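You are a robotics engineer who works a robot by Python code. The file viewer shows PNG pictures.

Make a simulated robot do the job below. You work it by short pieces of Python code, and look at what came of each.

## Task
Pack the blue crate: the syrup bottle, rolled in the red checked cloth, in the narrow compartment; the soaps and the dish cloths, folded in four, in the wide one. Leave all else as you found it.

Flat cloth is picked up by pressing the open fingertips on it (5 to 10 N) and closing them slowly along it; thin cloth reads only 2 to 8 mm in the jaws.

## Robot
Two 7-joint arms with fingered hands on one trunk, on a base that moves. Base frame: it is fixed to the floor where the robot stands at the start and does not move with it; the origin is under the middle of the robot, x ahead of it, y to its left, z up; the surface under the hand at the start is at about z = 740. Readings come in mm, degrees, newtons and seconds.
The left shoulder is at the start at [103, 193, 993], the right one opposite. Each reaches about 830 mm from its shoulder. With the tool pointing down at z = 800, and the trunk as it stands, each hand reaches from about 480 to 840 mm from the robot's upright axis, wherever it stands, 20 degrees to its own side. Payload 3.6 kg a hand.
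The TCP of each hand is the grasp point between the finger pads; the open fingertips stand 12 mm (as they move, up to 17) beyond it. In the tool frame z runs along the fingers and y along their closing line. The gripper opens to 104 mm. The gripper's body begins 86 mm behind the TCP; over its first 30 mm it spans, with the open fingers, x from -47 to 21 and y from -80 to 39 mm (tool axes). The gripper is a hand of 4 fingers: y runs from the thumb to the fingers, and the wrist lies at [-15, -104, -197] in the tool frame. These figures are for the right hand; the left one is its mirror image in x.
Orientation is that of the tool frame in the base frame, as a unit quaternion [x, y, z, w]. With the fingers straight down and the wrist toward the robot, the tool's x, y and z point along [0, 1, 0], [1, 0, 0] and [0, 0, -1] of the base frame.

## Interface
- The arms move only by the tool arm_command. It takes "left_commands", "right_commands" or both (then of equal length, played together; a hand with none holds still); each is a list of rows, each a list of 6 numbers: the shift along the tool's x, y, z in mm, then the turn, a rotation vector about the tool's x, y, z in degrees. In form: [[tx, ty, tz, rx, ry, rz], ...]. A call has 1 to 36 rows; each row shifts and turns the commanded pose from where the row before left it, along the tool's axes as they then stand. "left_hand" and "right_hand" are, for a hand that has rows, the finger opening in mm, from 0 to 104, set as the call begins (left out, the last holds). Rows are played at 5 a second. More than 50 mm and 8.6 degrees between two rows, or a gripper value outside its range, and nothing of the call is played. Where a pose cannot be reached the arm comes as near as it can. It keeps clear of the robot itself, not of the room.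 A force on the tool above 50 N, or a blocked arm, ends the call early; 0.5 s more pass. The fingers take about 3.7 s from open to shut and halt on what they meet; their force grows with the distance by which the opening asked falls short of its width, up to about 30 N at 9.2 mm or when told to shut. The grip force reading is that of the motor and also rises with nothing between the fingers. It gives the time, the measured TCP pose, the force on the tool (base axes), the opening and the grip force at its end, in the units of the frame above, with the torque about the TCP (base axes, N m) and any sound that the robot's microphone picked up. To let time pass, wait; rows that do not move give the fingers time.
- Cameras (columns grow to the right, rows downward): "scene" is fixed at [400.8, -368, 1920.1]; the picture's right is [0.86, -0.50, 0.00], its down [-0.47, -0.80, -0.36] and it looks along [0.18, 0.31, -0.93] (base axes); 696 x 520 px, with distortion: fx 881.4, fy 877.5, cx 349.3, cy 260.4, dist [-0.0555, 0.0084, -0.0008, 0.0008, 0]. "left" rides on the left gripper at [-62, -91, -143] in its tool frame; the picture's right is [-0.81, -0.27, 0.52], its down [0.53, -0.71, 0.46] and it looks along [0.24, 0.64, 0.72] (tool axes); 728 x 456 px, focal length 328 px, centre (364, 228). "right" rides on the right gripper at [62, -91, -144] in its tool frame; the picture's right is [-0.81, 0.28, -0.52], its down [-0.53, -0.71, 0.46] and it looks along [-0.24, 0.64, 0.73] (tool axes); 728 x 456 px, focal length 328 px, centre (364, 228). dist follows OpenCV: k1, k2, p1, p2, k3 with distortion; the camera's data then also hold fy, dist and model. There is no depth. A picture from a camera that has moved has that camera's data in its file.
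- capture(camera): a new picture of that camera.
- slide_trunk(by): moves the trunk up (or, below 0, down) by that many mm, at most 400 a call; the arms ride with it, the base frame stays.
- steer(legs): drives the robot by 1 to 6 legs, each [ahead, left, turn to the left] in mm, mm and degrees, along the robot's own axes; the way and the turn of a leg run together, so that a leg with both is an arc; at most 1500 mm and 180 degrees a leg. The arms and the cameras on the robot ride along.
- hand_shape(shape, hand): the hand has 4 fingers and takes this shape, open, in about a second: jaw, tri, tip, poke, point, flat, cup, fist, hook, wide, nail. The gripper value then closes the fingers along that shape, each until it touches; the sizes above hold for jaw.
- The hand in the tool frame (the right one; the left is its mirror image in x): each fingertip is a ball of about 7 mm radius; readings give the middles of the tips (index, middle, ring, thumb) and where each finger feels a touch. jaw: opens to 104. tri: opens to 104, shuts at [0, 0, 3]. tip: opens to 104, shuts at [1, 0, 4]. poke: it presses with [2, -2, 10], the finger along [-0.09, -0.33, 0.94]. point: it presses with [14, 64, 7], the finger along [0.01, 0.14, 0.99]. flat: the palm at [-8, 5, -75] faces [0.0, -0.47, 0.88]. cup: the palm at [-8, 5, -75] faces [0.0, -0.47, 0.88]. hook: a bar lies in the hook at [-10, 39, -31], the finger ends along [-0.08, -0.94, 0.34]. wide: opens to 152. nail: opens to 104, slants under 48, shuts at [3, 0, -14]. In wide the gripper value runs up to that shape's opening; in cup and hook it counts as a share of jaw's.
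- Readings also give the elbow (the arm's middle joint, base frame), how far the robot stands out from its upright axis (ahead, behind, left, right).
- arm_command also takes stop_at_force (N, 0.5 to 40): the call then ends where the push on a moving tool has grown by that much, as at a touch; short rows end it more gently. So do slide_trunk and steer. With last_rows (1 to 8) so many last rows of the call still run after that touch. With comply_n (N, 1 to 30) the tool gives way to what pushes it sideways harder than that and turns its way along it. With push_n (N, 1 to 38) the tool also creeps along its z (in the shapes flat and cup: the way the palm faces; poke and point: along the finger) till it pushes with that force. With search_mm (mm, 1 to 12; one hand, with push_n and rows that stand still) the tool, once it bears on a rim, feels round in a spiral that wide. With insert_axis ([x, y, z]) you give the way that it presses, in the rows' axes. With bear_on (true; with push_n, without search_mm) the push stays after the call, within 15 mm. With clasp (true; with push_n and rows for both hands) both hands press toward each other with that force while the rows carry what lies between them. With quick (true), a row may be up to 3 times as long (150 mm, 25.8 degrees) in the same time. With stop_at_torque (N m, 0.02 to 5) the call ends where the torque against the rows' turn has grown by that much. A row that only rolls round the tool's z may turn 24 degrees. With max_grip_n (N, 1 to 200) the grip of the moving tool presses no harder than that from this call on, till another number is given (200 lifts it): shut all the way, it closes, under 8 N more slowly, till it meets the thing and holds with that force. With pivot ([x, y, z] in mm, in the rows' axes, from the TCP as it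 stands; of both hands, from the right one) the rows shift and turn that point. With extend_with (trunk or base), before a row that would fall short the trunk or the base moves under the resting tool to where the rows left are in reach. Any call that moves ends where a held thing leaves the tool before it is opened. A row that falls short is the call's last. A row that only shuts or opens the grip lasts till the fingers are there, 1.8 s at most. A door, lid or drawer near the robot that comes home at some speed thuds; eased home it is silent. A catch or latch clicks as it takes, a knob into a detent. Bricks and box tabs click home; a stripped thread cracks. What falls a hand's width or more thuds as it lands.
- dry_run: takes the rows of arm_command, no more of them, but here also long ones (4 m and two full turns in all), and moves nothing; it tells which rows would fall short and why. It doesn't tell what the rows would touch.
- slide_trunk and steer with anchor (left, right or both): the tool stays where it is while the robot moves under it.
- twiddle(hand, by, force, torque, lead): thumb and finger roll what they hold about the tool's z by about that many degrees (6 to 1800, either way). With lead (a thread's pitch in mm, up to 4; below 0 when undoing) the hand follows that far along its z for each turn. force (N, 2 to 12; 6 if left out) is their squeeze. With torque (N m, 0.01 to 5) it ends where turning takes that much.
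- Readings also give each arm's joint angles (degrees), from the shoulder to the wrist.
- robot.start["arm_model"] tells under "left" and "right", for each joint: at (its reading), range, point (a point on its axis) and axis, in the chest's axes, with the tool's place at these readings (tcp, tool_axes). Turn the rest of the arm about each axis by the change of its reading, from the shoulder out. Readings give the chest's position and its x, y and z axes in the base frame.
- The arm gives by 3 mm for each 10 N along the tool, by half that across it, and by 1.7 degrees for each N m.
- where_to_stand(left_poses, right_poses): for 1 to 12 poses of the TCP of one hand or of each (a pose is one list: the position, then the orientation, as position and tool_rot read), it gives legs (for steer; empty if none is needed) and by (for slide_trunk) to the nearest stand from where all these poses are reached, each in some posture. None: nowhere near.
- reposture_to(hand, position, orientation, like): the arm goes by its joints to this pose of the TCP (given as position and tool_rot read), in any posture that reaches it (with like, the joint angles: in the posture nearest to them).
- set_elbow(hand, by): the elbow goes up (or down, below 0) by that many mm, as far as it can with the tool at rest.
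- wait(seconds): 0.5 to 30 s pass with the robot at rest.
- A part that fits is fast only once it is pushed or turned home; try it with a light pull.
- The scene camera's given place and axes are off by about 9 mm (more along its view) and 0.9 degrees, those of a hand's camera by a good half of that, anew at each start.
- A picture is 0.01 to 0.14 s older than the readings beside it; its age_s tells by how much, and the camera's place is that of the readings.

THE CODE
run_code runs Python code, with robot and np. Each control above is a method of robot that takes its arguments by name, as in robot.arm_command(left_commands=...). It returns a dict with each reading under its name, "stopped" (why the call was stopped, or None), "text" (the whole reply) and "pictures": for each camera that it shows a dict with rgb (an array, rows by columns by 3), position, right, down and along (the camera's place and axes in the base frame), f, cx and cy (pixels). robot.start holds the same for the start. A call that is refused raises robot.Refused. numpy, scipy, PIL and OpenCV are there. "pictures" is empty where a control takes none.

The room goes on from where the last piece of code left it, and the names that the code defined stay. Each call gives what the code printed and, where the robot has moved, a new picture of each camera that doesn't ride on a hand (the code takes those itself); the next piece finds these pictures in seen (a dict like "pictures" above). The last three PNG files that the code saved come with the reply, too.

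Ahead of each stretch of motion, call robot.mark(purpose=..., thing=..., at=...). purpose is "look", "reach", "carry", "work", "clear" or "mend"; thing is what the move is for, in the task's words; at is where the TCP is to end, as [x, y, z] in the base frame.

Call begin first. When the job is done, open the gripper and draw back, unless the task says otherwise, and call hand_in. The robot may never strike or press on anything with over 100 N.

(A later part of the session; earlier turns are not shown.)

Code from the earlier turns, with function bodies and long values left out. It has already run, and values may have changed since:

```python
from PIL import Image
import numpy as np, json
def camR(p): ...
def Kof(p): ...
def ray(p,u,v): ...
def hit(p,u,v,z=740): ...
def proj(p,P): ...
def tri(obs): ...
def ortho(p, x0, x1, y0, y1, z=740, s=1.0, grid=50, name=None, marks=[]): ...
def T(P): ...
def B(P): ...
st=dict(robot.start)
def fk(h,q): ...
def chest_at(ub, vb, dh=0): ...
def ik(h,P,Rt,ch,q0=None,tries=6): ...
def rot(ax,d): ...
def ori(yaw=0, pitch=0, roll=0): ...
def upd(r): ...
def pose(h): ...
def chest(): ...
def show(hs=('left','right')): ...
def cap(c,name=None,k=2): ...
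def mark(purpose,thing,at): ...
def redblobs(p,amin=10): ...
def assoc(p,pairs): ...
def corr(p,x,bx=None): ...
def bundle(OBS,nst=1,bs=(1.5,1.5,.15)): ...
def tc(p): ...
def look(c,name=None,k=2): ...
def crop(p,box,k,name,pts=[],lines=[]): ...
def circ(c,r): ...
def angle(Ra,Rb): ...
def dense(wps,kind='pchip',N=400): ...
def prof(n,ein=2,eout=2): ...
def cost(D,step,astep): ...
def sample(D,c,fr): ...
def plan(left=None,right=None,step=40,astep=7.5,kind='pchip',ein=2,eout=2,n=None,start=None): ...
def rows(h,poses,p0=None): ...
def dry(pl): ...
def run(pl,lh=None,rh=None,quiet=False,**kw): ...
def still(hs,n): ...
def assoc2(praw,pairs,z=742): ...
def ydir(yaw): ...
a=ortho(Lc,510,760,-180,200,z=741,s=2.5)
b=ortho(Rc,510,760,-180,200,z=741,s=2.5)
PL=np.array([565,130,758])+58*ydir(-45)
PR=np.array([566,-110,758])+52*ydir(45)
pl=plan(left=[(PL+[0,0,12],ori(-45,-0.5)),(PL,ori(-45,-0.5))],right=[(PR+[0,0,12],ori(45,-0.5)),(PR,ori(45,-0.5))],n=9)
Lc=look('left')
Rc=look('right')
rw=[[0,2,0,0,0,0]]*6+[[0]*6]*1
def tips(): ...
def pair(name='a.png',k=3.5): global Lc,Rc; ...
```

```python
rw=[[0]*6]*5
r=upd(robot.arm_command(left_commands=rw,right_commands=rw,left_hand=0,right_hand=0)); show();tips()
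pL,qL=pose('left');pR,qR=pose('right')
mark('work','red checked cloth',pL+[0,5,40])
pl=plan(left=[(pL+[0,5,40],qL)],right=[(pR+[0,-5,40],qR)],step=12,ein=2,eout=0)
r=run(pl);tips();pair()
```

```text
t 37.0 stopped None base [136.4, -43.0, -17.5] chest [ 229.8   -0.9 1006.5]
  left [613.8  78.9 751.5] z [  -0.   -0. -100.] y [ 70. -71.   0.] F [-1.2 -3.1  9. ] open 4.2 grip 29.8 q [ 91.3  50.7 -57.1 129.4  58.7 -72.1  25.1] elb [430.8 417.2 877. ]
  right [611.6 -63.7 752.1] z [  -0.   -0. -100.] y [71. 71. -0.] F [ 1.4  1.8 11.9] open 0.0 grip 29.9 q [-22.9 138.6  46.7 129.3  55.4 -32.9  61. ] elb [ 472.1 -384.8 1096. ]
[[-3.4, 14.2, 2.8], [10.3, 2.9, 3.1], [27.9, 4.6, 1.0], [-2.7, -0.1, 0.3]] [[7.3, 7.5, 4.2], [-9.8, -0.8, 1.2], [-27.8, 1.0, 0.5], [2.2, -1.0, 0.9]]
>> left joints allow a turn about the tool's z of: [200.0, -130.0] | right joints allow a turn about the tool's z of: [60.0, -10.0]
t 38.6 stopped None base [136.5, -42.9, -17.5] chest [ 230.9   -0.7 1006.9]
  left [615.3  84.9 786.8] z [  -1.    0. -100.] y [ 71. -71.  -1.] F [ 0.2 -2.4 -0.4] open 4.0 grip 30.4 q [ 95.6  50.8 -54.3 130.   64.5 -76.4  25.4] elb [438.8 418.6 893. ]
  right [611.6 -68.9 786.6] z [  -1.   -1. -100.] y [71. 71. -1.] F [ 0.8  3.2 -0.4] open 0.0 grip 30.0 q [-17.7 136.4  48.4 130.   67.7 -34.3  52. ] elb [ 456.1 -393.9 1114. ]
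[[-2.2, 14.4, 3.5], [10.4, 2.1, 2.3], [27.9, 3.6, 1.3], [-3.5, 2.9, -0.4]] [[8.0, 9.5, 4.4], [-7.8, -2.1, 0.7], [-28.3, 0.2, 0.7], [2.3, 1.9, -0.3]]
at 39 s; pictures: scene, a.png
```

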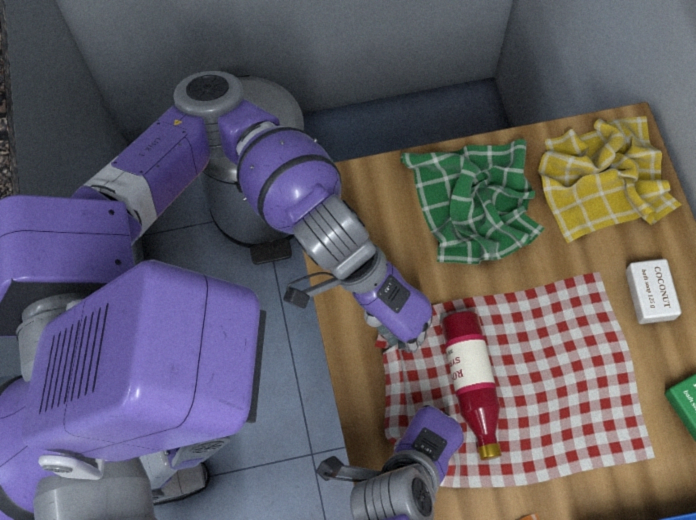

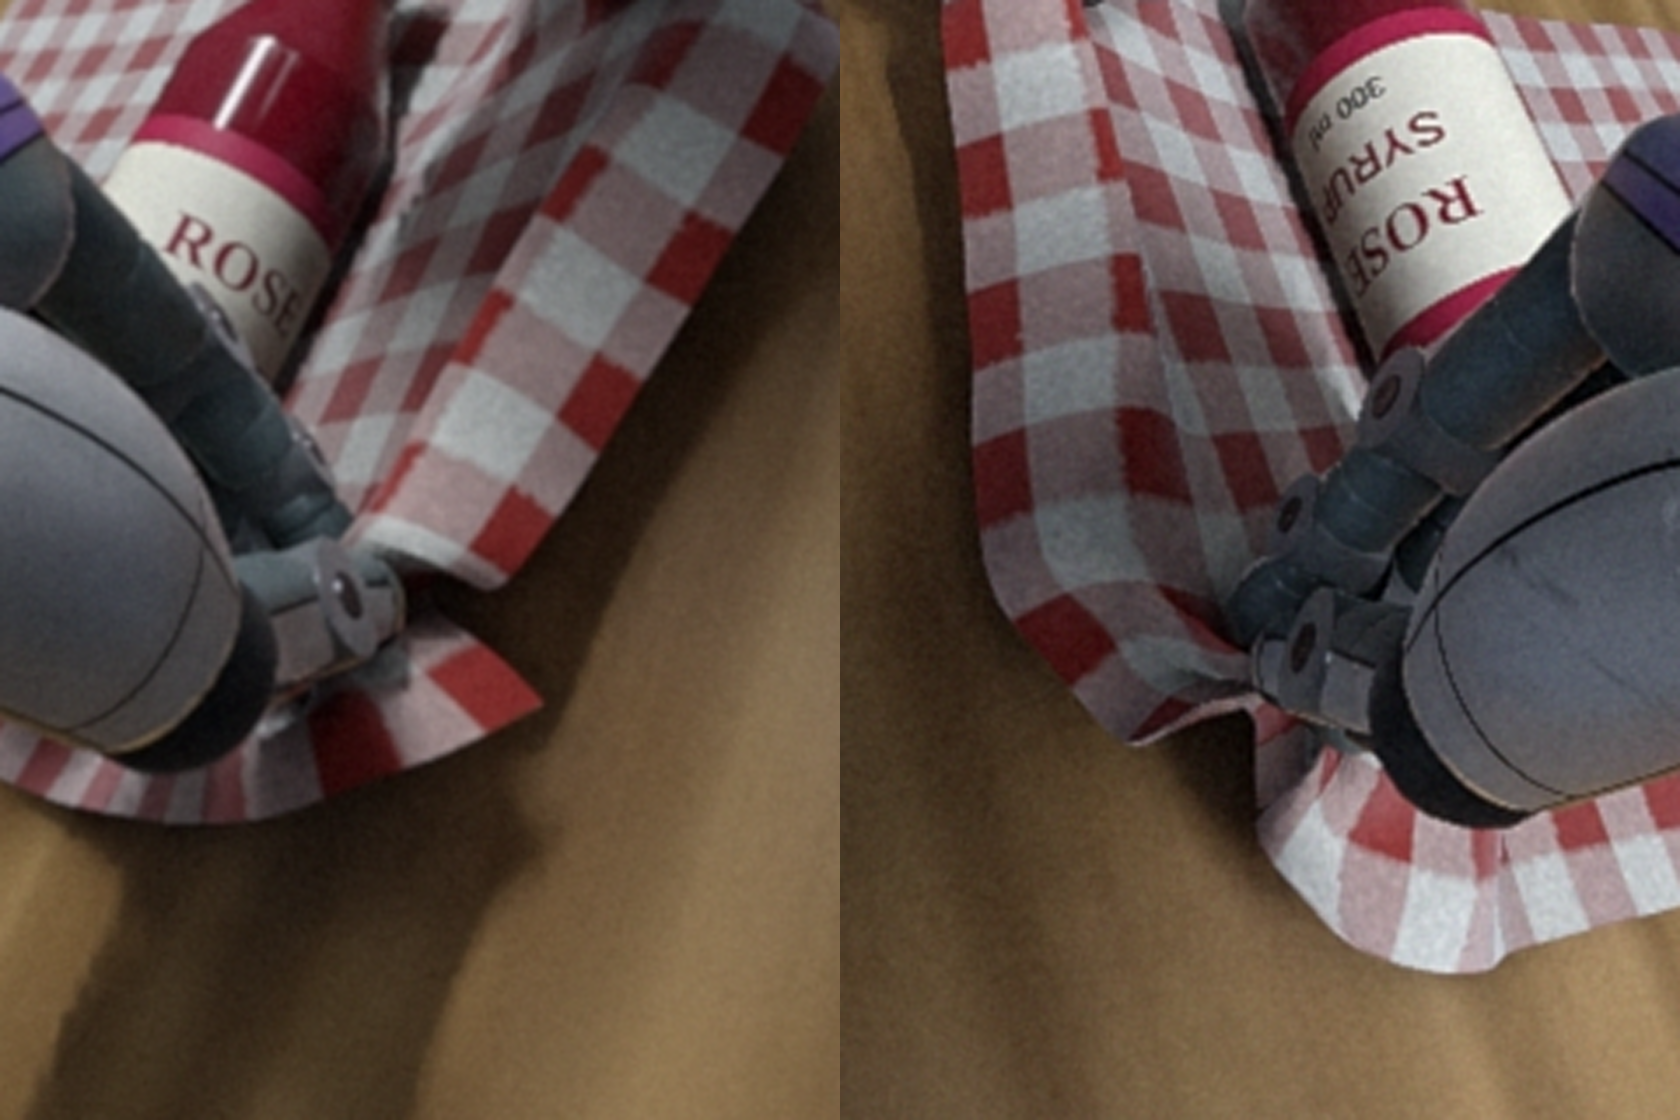

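```python
qL=ori(-45);qR=ori(45)
path=[(645,810),(680,821),(712,819),(745,815),(768,810),(783,797)]
pl=plan(left=[([u,81,z],qL) for u,z in path],right=[([u-2,-65,z],qR) for u,z in path],step=16,ein=2,eout=3)
mark('work','red checked cloth',[783,81,797])
dry(pl)
r=run(pl);tips()
Lc=look('left','l.png');Rc=look('right','r.png')
```

```text
DRY 15 every row is in reach
left fingertips at the last pose, as now bent (base frame): [[777.0, -164.0, 794.0], [782.0, -148.0, 794.0], [799.0, -141.0, 796.0], [770.0, -155.0, 798.0]]
right fingertips at the last pose, as now bent (base frame): [[731.0, -280.0, 791.0], [729.0, -299.0, 795.0], [740.0, -316.0, 795.0], [727.0, -289.0, 796.0]]
>> left joints allow a turn about the tool's z of: [70.0, -160.0] | right joints allow a turn about the tool's z of: [30.0, -20.0]
t 42.1 stopped None base [136.5, -42.9, -17.5] chest [ 230.8   -0.8 1006.9]
  left [783.   81.2 797.1] z [   0.    0. -100.] y [ 71. -71.  -0.] F [ 0.3 -0.3  0.4] open 3.8 grip 30.0 q [105.7  33.  -55.1  87.7  68.9 -73.3   0.1] elb [507.7 340.3 905. ]
  right [780.6 -65.4 795.9] z [  -0.   -0. -100.] y [71. 71. -0.] F [-0.2  0.6  0.2] open 0.0 grip 29.8 q [-36.3 146.4  66.3  87.6  99.8 -39.2   6.6] elb [ 513.3 -345.  1057. ]
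[[-2.2, 14.4, 3.5], [10.4, 2.1, 2.3], [27.9, 3.6, 1.3], [-3.5, 2.9, -0.4]] [[8.8, 8.0, 5.6], [-7.8, -2.1, 0.7], [-28.3, 0.2, 0.7], [2.3, 1.9, -0.3]]
at 42 s; pictures: scene, l.png, r.png
```

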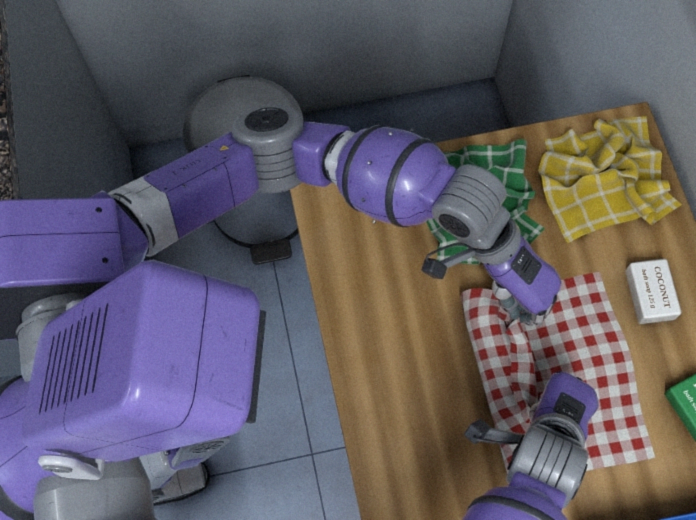

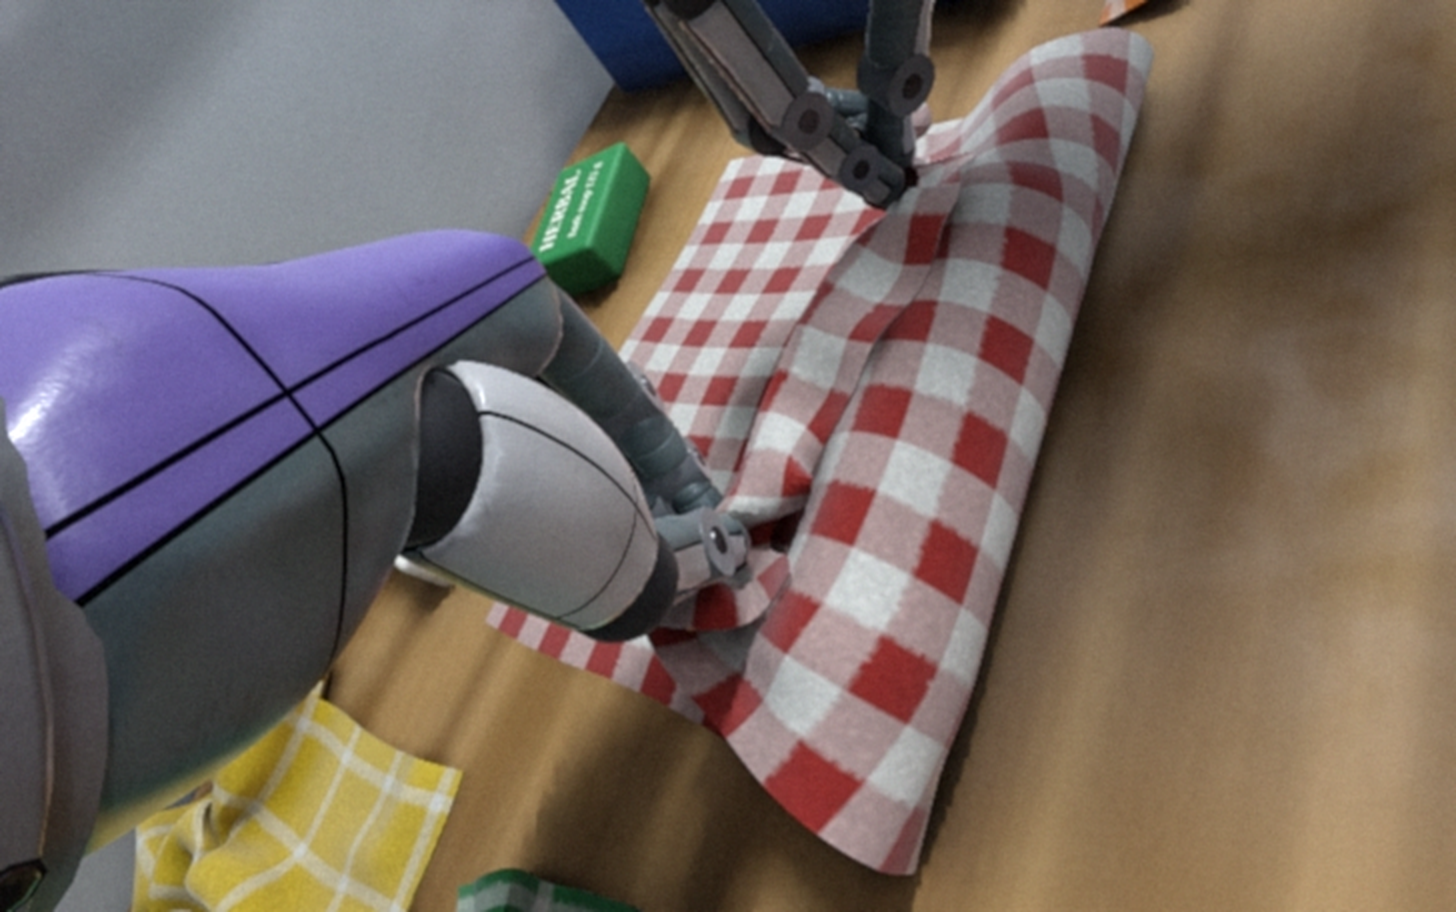

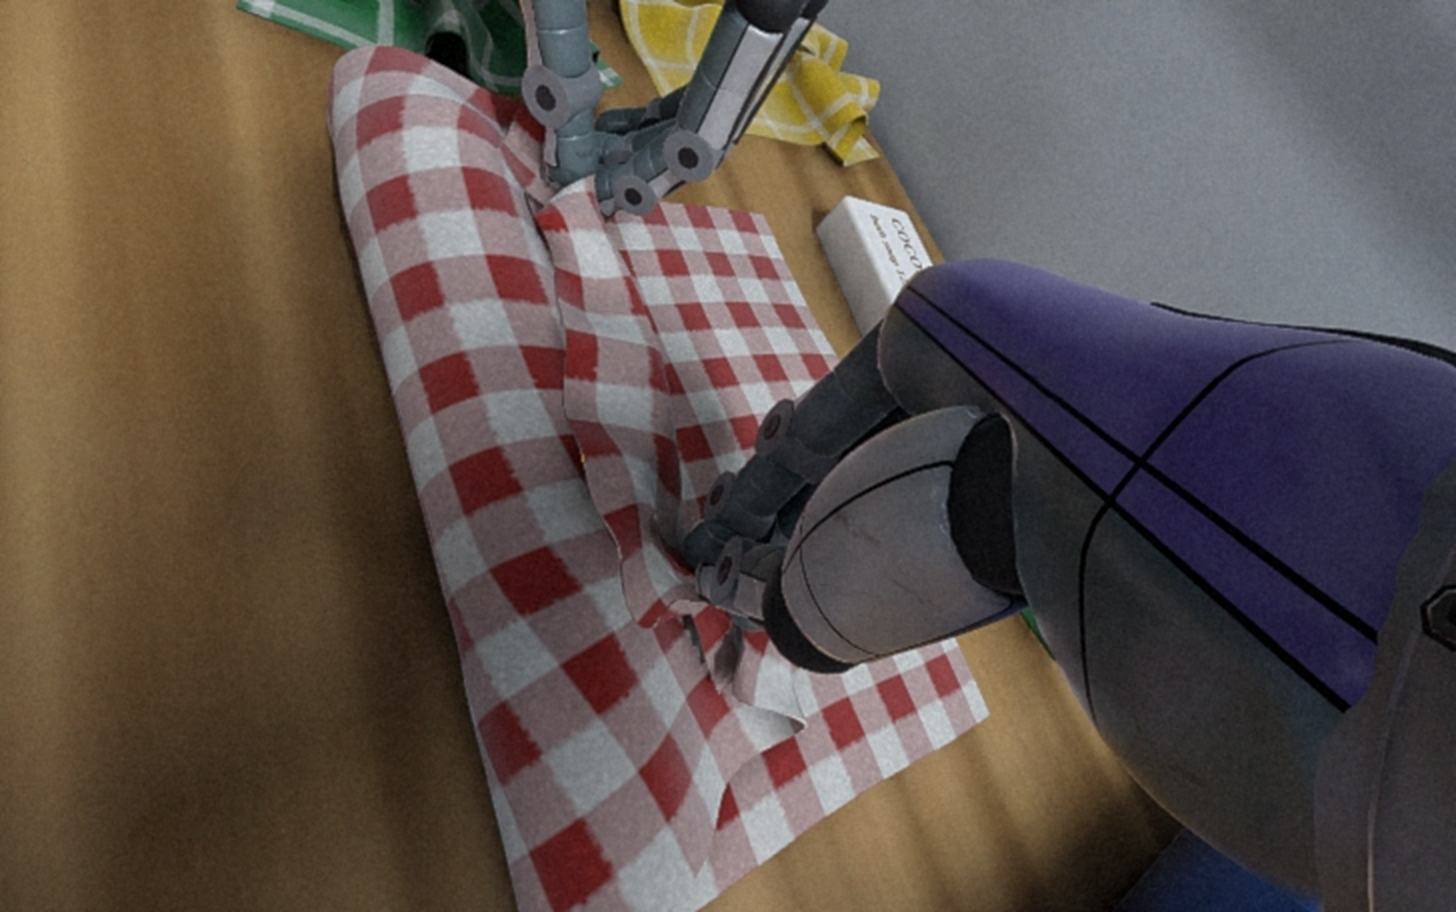

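```python
mark('clear','red checked cloth',[790,120,860])
def seq(h,pts,q): return [(np.array(p,float),q) for p in pts]
zs=[(786,792),(790,788),(794,786),(797,786),(800,786),(803,788),(805,796),(805,812),(800,835),(790,855),(785,862)]
dv=[0,0,0,0,0,0,0,2,8,18,24]
pl={'left':seq('left',[(u,81+d,z) for (u,z),d in zip(zs,dv)],qL),'right':seq('right',[(u-2,-65-d,z) for (u,z),d in zip(zs,dv)],qR)}
r=run(pl,lh=40,rh=40);tips()
Lc=look('left','l.png');Rc=look('right','r.png')
```

```text
>> left joints allow a turn about the tool's z of: [70.0, -150.0] | right joints allow a turn about the tool's z of: [40.0, -20.0]
t 45.0 stopped None base [136.5, -42.9, -17.5] chest [ 231.2   -0.9 1005.4]
  left [784.  105.2 861.9] z [   0.    0. -100.] y [ 71. -70.  -0.] F [0.1 0.  0. ] open 41.6 grip 0.0 q [113.   34.8 -53.1  86.4  74.5 -79.4  -0.7] elb [512. 350. 939.]
  right [782.9 -89.4 862.5] z [   0.    0. -100.] y [71. 71.  0.] F [-0.2  0.2 -0.2] open 39.3 grip 0.0 q [-42.8 141.5  88.6  86.1  94.9 -57.8   3. ] elb [ 504.9 -365.4 1033. ]
[[-6.3, 27.7, 4.8], [11.4, 27.4, 3.9], [27.9, 28.1, 0.6], [-0.1, -28.3, 3.1]] [[5.7, 27.2, 4.0], [-10.8, 26.8, 3.4], [-28.1, 28.3, -0.4], [0.0, -28.1, 3.3]]
at 45 s; pictures: scene, l.png, r.png
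```

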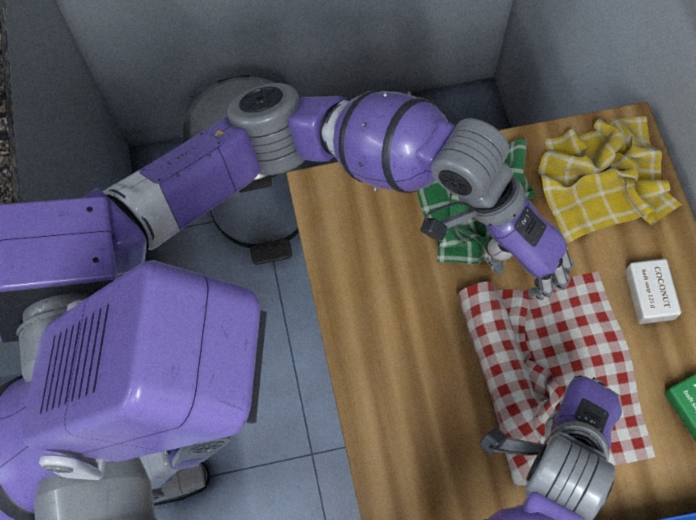

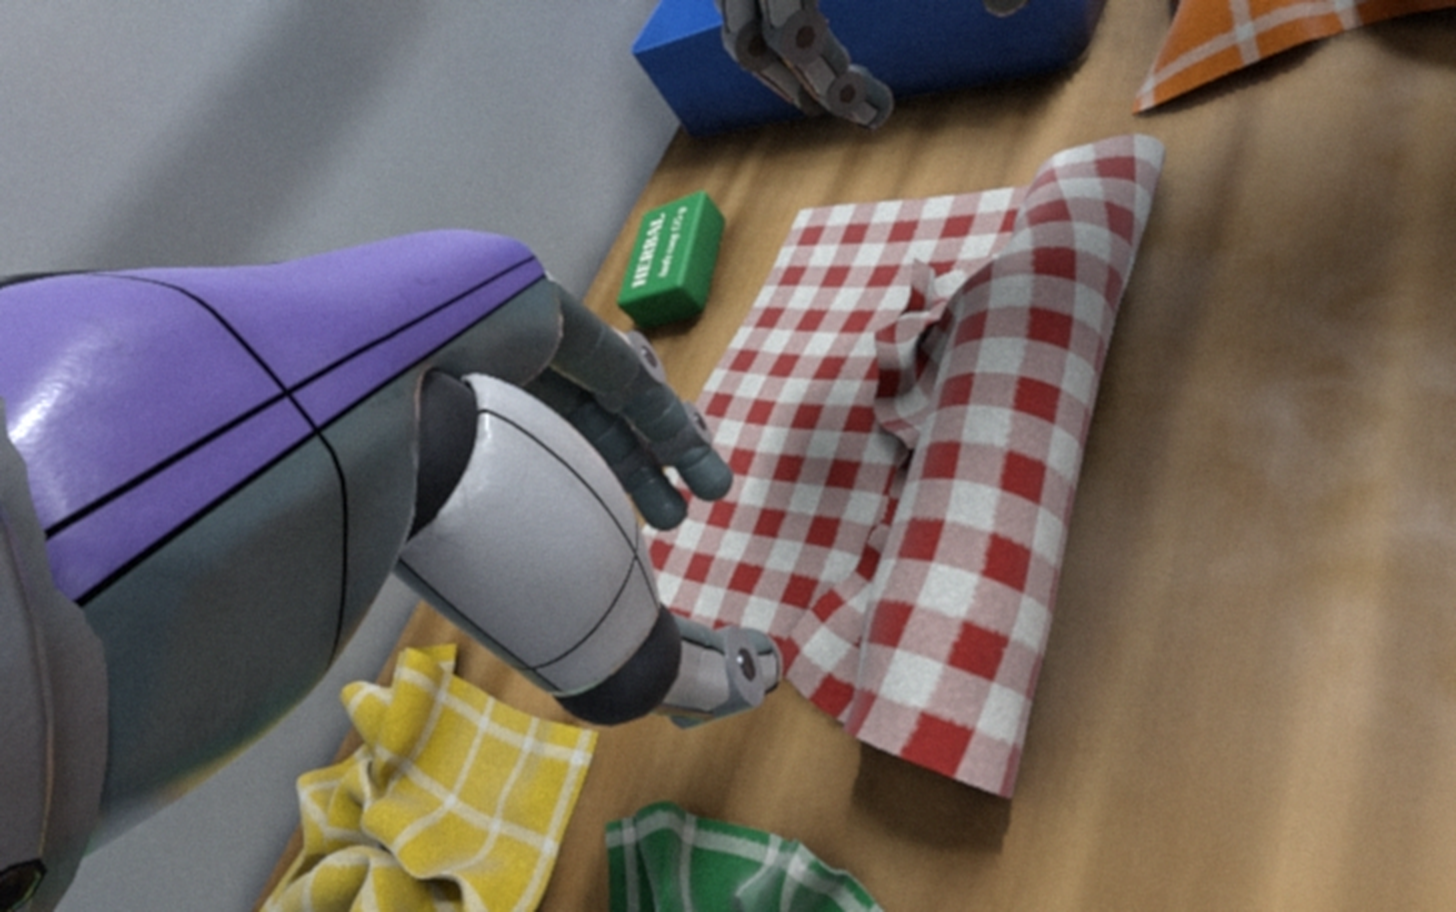

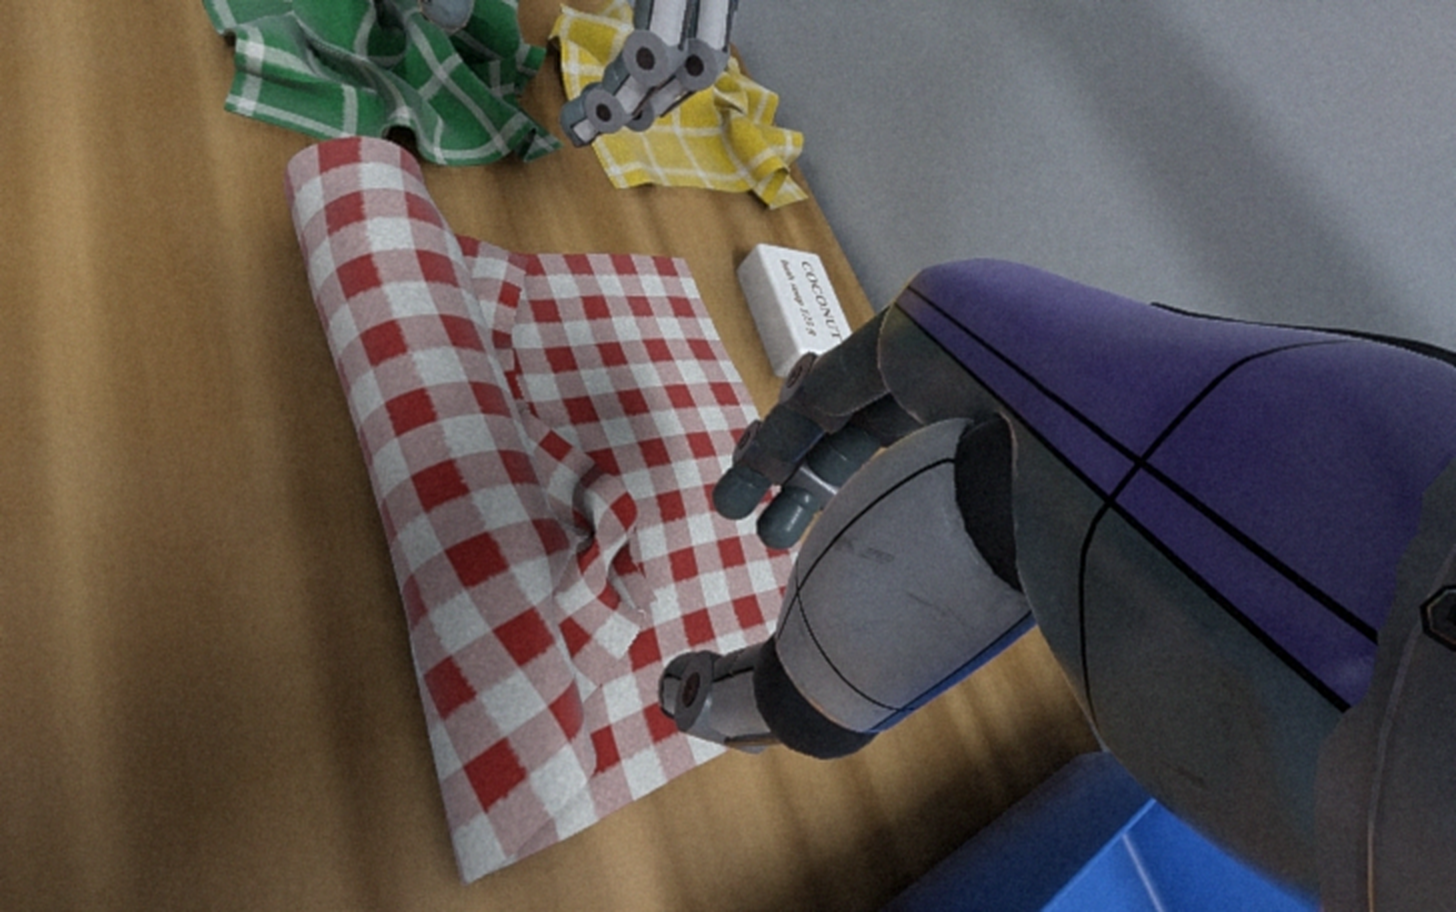

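```python
Sc=look('scene')
Image.fromarray(np.hstack([ortho(Sc,660,1000,-200,200,z=768,s=2),ortho(Sc,660,1000,-200,200,z=741,s=2)])).save('a.png')
mark('reach','syrup bottle',[690,30,790])
r=upd(robot.hand_shape(shape='flat',hand='left')); show(['left']); tips()
ft=np.array(st['left_fingertips']); n_=np.array([0,-.47,.88]); f_=np.array([0,.88,.47]); pm=np.array([8,5,-75.])
print(np.c_[ft[:,0],(ft-pm)@f_,(ft-pm)@n_])
Lc=look('left','l.png');Rc=look('right','r.png')
```

```text
t 45.9 stopped None base [136.5, -42.9, -17.5] chest [ 231.2   -0.9 1005.5]
  left [783.9 105.4 861.9] z [   0.    0. -100.] y [ 71. -70.  -0.] F [0.1 0.  0. ] open 96.0 grip 0.1 q [113.   34.9 -53.1  86.4  74.5 -79.5  -0.7] elb [512. 350. 939.]
[[-11.4, 94.6, -21.1], [10.7, 104.1, -16.8], [32.3, 91.1, -17.0], [-45.5, 53.3, -46.9]] [[5.7, 27.2, 4.0], [-10.8, 26.8, 3.4], [-28.1, 28.3, -0.4], [0.0, -28.1, 3.3]]
[[-11.4 104.2   5.3]
 [ 10.7 114.6   4.6]
 [ 32.3 103.   10.6]
 [-45.5  55.7   2. ]]
at 46 s; pictures: scene, a.png, l.png, r.png
```

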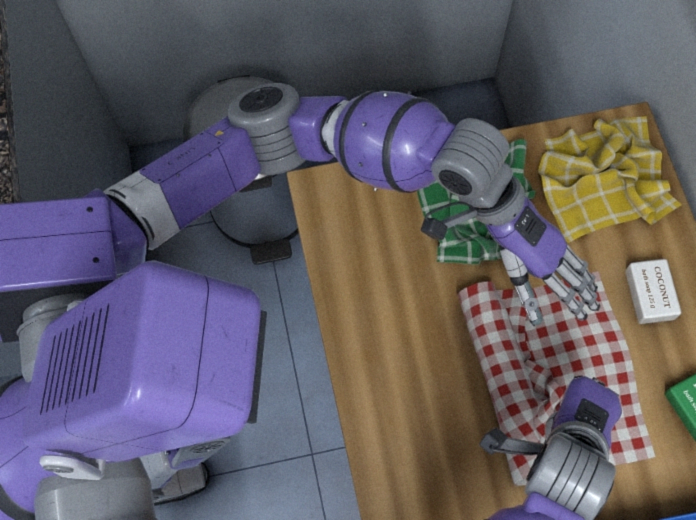

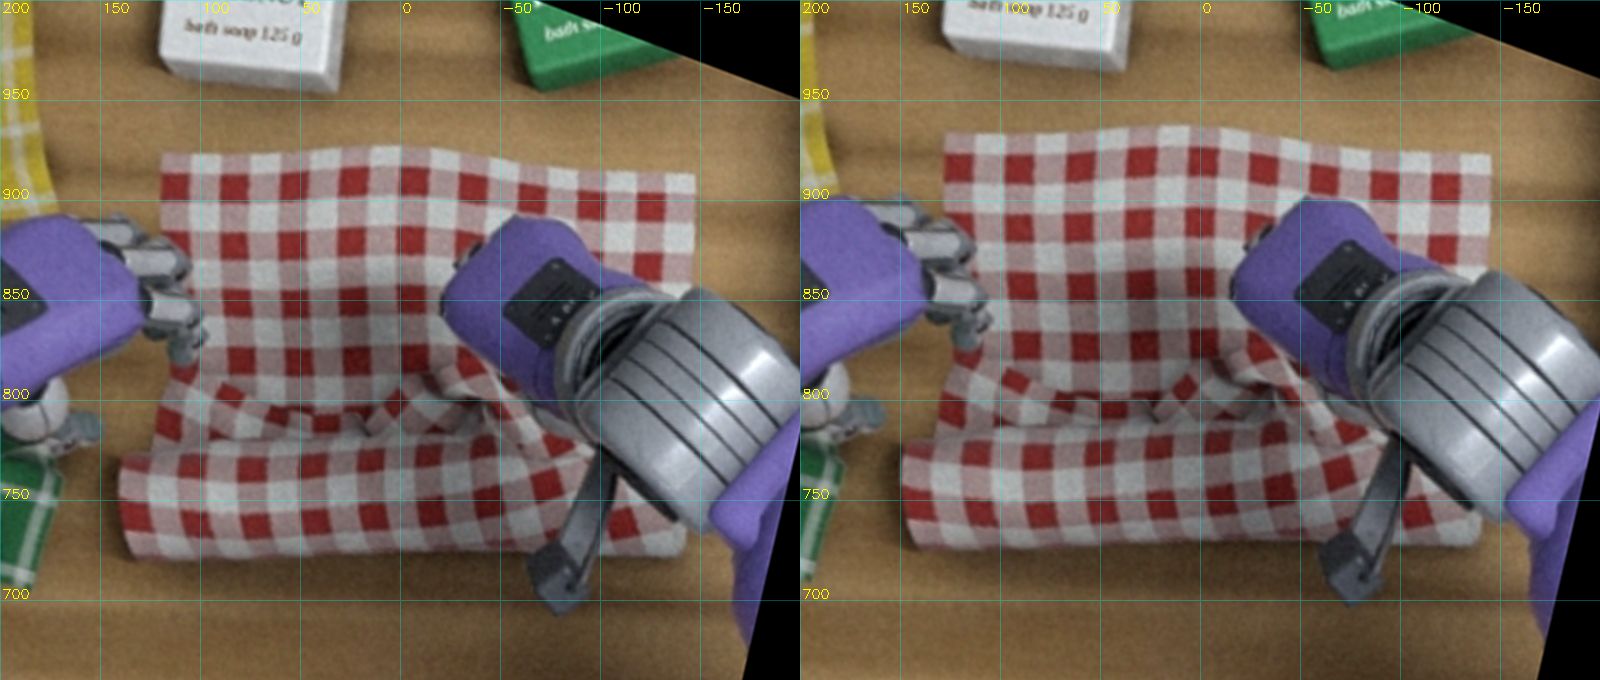

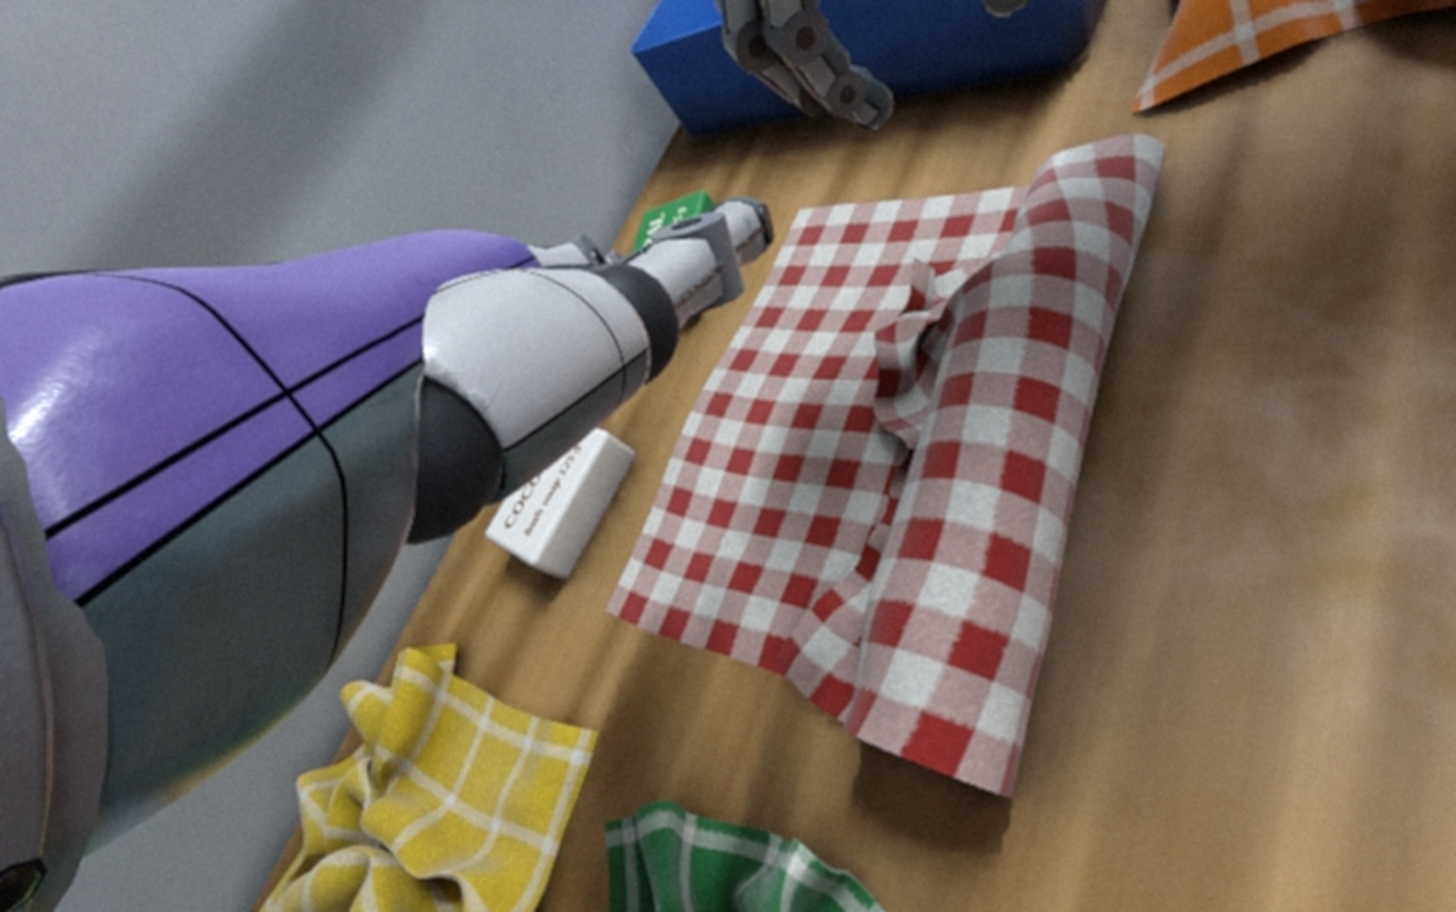

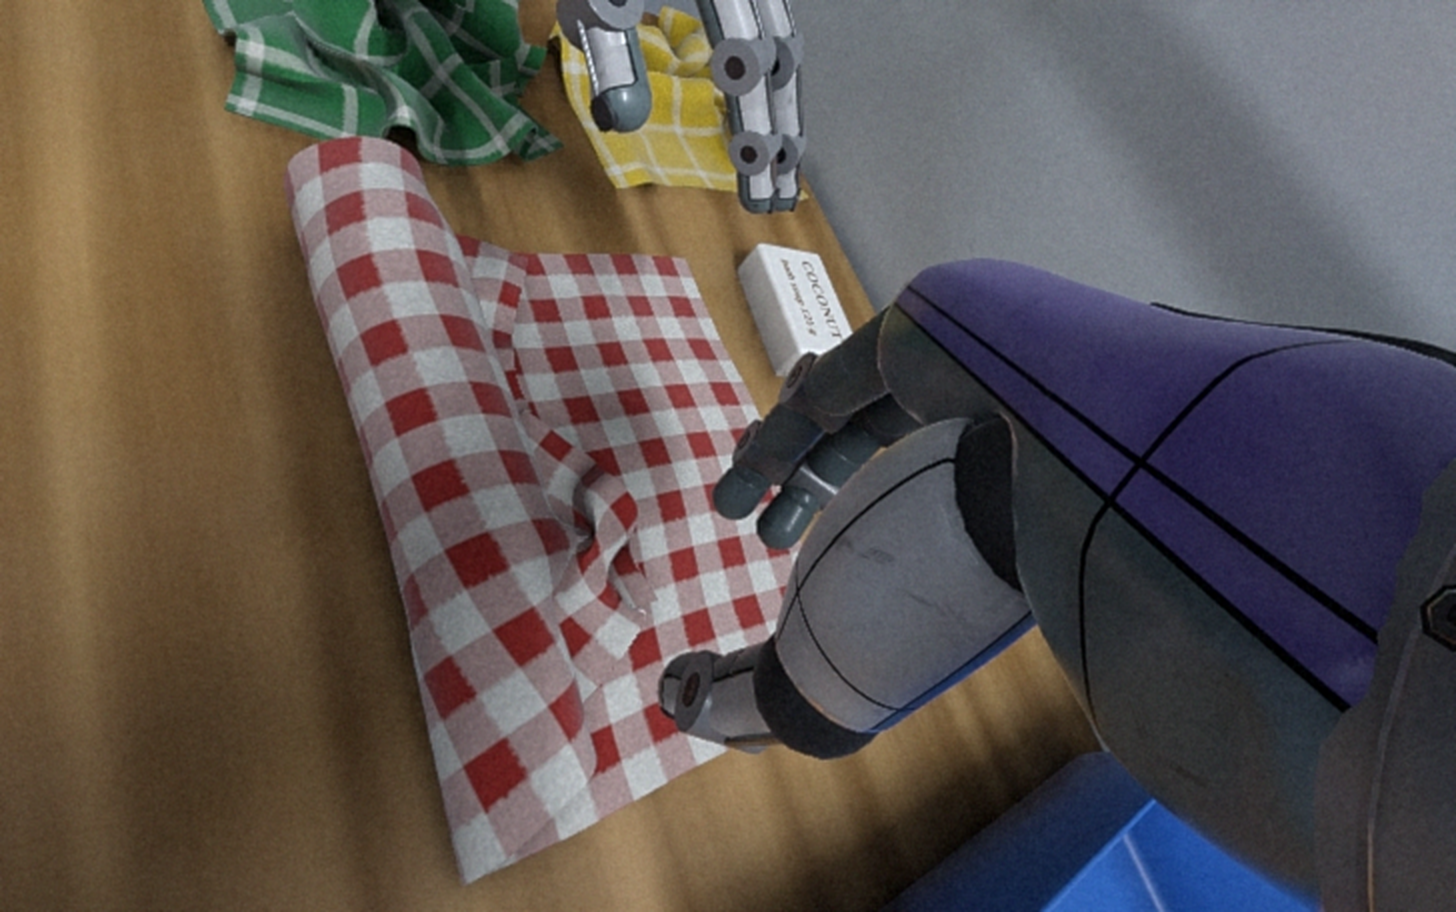

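```python
QF=ori(0,32)
cp=pm+92*f_+13*n_; cp[0]=8
def flat_at(P): return np.array(P,float)-QF@cp
A=flat_at([752,36,806]); print(A)
pl=plan(left=[(A+[25,15,45],ori(-12,24)),(A,QF)],right=[([820,-175,895],ori(20,10))],step=35,astep=7,ein=2,eout=3)
dry(pl)
mark('reach','syrup bottle',A)
r=run(pl,rh=92)
r=run(still(['left'],6),push_n=5)
p,q=pose('left'); print('contact',p+q@cp); tips()
Rc=look('right','r.png')
```

```text
[695.1  28.  746.5]
DRY 11 every row is in reach
left fingertips at the last pose, as now bent (base frame): [[735.0, -207.0, 817.0], [752.0, -189.0, 816.0], [747.0, -166.0, 809.0], [680.0, -227.0, 816.0]]
right fingertips at the last pose, as now bent (base frame): [[759.0, -400.0, 895.0], [760.0, -417.0, 895.0], [761.0, -434.0, 900.0], [705.0, -408.0, 887.0]]
>> left joints allow a turn about the tool's z of: [310.0, -90.0] | right joints allow a turn about the tool's z of: [60.0, -60.0]
t 48.6 stopped None base [136.5, -42.9, -17.5] chest [ 230.9   -0.7 1006.5]
  left [694.6  27.8 747.1] z [ 53.  -0. -85.] y [85.  0. 53.] F [-0.6  0.3  0.3] open 0.0 grip 0.1 q [ 79.7  28.9 -68.6 126.3 -15.9 -90.1  71. ] elb [445.4 318.1 787. ]
  right [ 819.3 -175.   894.5] z [ 16.   6. -98.] y [93. 33. 17.] F [ 0.2  0.3 -0.4] open 91.6 grip 0.0 q [-39.6 130.9  86.4  92.3  77.  -52.7  29.7] elb [ 466.7 -411.5 1040. ]
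>> left_mean force: [-0.63, 0.6, 0.34] | right_mean force: [0.11, 0.17, -0.27] | left joints allow a turn about the tool's z of: [310.0, -90.0]
t 50.1 stopped None base [136.5, -42.9, -17.5] chest [ 230.9   -0.8 1006.5]
  left [695.2  27.8 735.5] z [ 53.  -1. -85.] y [85.  0. 53.] F [-0.9  0.5  0.3] open 0.0 grip 0.1 q [ 78.6  29.  -69.1 125.  -17.1 -88.5  71.7] elb [440.1 318.6 783. ]
contact [752.3  36.  794.8]
[[-12.0, 95.7, -24.9], [10.6, 102.6, -14.7], [32.4, 98.1, -23.6], [-40.9, 57.0, -46.3]] [[6.1, 53.1, 4.3], [-11.3, 53.3, 4.5], [-28.4, 52.7, 0.0], [-0.8, -54.1, 2.8]]
at 50 s; pictures: scene, r.png
```

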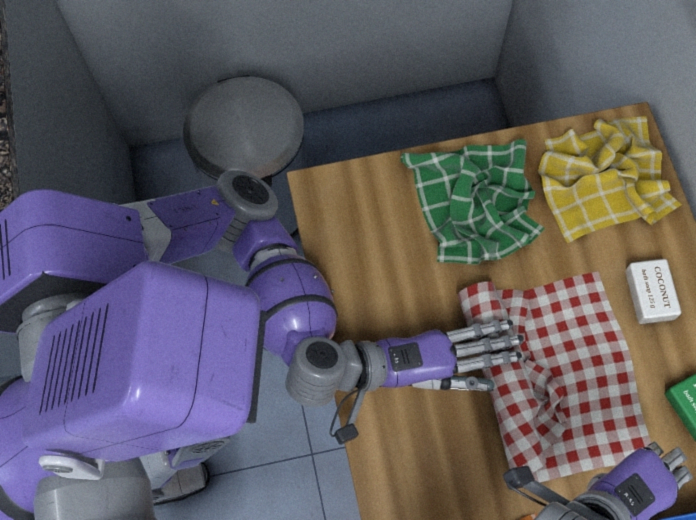

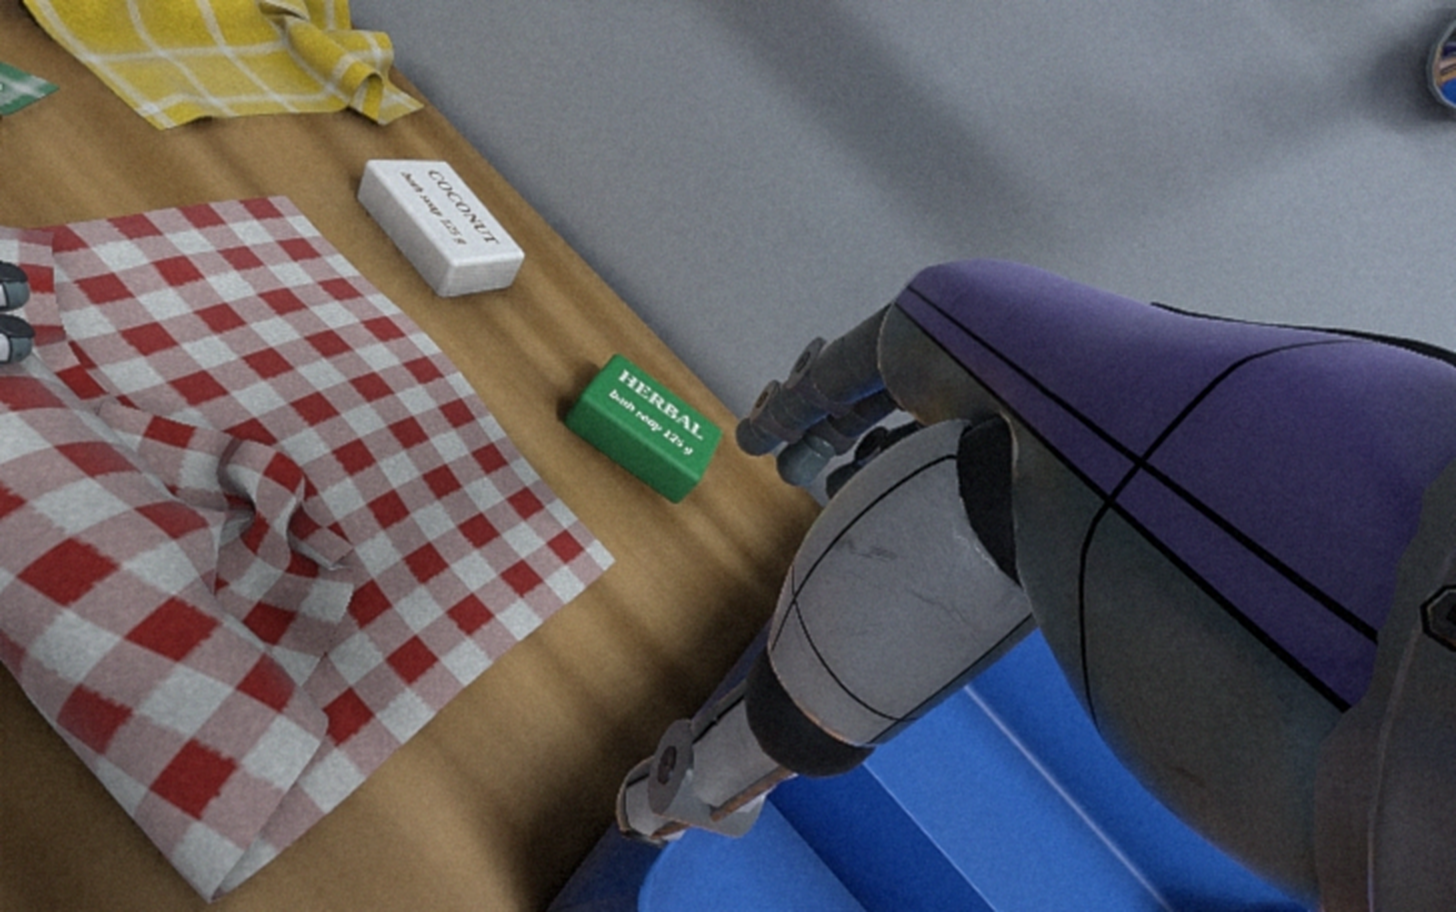

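```python
r=upd(robot.set_elbow(hand='left',by=140)); show(['left'])
mark('work','syrup bottle',pose('left')[0]+[178,0,0])
r=run(still(['left'],6),push_n=5)
p,q=pose('left'); print('contact',p+q@cp); tips()
```

```text
t 51.6 stopped None base [136.4, -43.0, -17.5] chest [ 231.1   -0.9 1005.8]
  left [695.3  27.6 735.6] z [ 53.  -1. -85.] y [85.  0. 53.] F [-0.9  0.5  0.4] open 0.0 grip 0.0 q [ 116.    29.8 -108.2  125.1   -0.6  -94.1  106. ] elb [523.7 322.2 924. ]
>> left_mean force: [-0.58, 0.57, 1.49] | right_mean force: [0.12, 0.1, -0.19] | left joints allow a turn about the tool's z of: [100.0, -60.0]
t 53.3 stopped None base [136.4, -42.9, -17.5] chest [ 231.    -0.8 1005.8]
  left [695.5  27.6 728.3] z [ 53.  -1. -85.] y [85. -0. 53.] F [-0.9  0.3  0.6] open 0.0 grip 0.0 q [ 114.9   29.8 -108.5  124.3   -1.6  -93.6  106.1] elb [522.7 321.9 919. ]
contact [752.7  35.7 787.7]
[[-12.0, 95.7, -24.9], [10.0, 106.8, -20.8], [32.4, 98.1, -23.6], [-40.5, 57.2, -46.8]] [[6.1, 53.1, 4.3], [-11.3, 53.3, 4.5], [-28.4, 52.7, 0.0], [-0.8, -54.1, 2.8]]
at 53 s; pictures: scene
```

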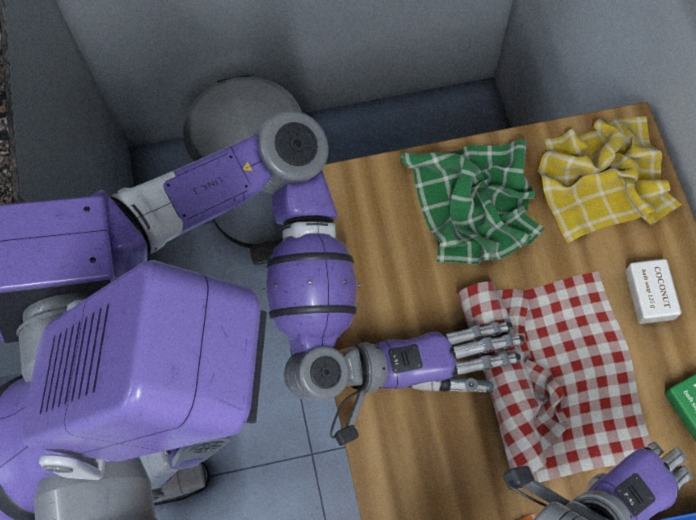

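```python
p,q=pose('left')
fr=prof(17,2,3)[0]
pl={'left':[(p,q)]*3+[(p+np.array([178,0,0])*f,q) for f in fr]+[(p+np.array([178,0,0]),q)]}
r=run(pl,push_n=5)
p,q=pose('left'); print('contact',p+q@cp); tips()
Rc=look('right','r.png'); Sc=look('scene')
ortho(Sc,660,1000,-200,200,z=770,s=2.5,name='a.png')
```

```text
>> left_touch: [-, -, -, [-24.2, 4.1, -64.4]] | left joints allow a turn about the tool's z of: [130.0, -100.0]
t 57.8 stopped None base [136.5, -43.0, -17.5] chest [ 230.7   -0.9 1005.9]
  left [873.8  26.9 737.3] z [ 53.  -1. -85.] y [85. -0. 53.] F [-1.1  0.2  4.7] open 0.0 grip 0.2 q [115.8  22.6 -98.7  85.4   5.9 -61.8  95.5] elb [538.5 283.9 925. ]
contact [930.9  34.8 796.7]
[[-12.0, 95.7, -24.9], [10.9, 104.8, -19.7], [32.4, 98.0, -24.4], [-41.1, 56.6, -46.6]] [[6.1, 53.1, 4.3], [-11.3, 53.3, 4.5], [-28.4, 52.7, 0.0], [-0.8, -54.1, 2.8]]
at 58 s; pictures: scene, r.png, a.png
```

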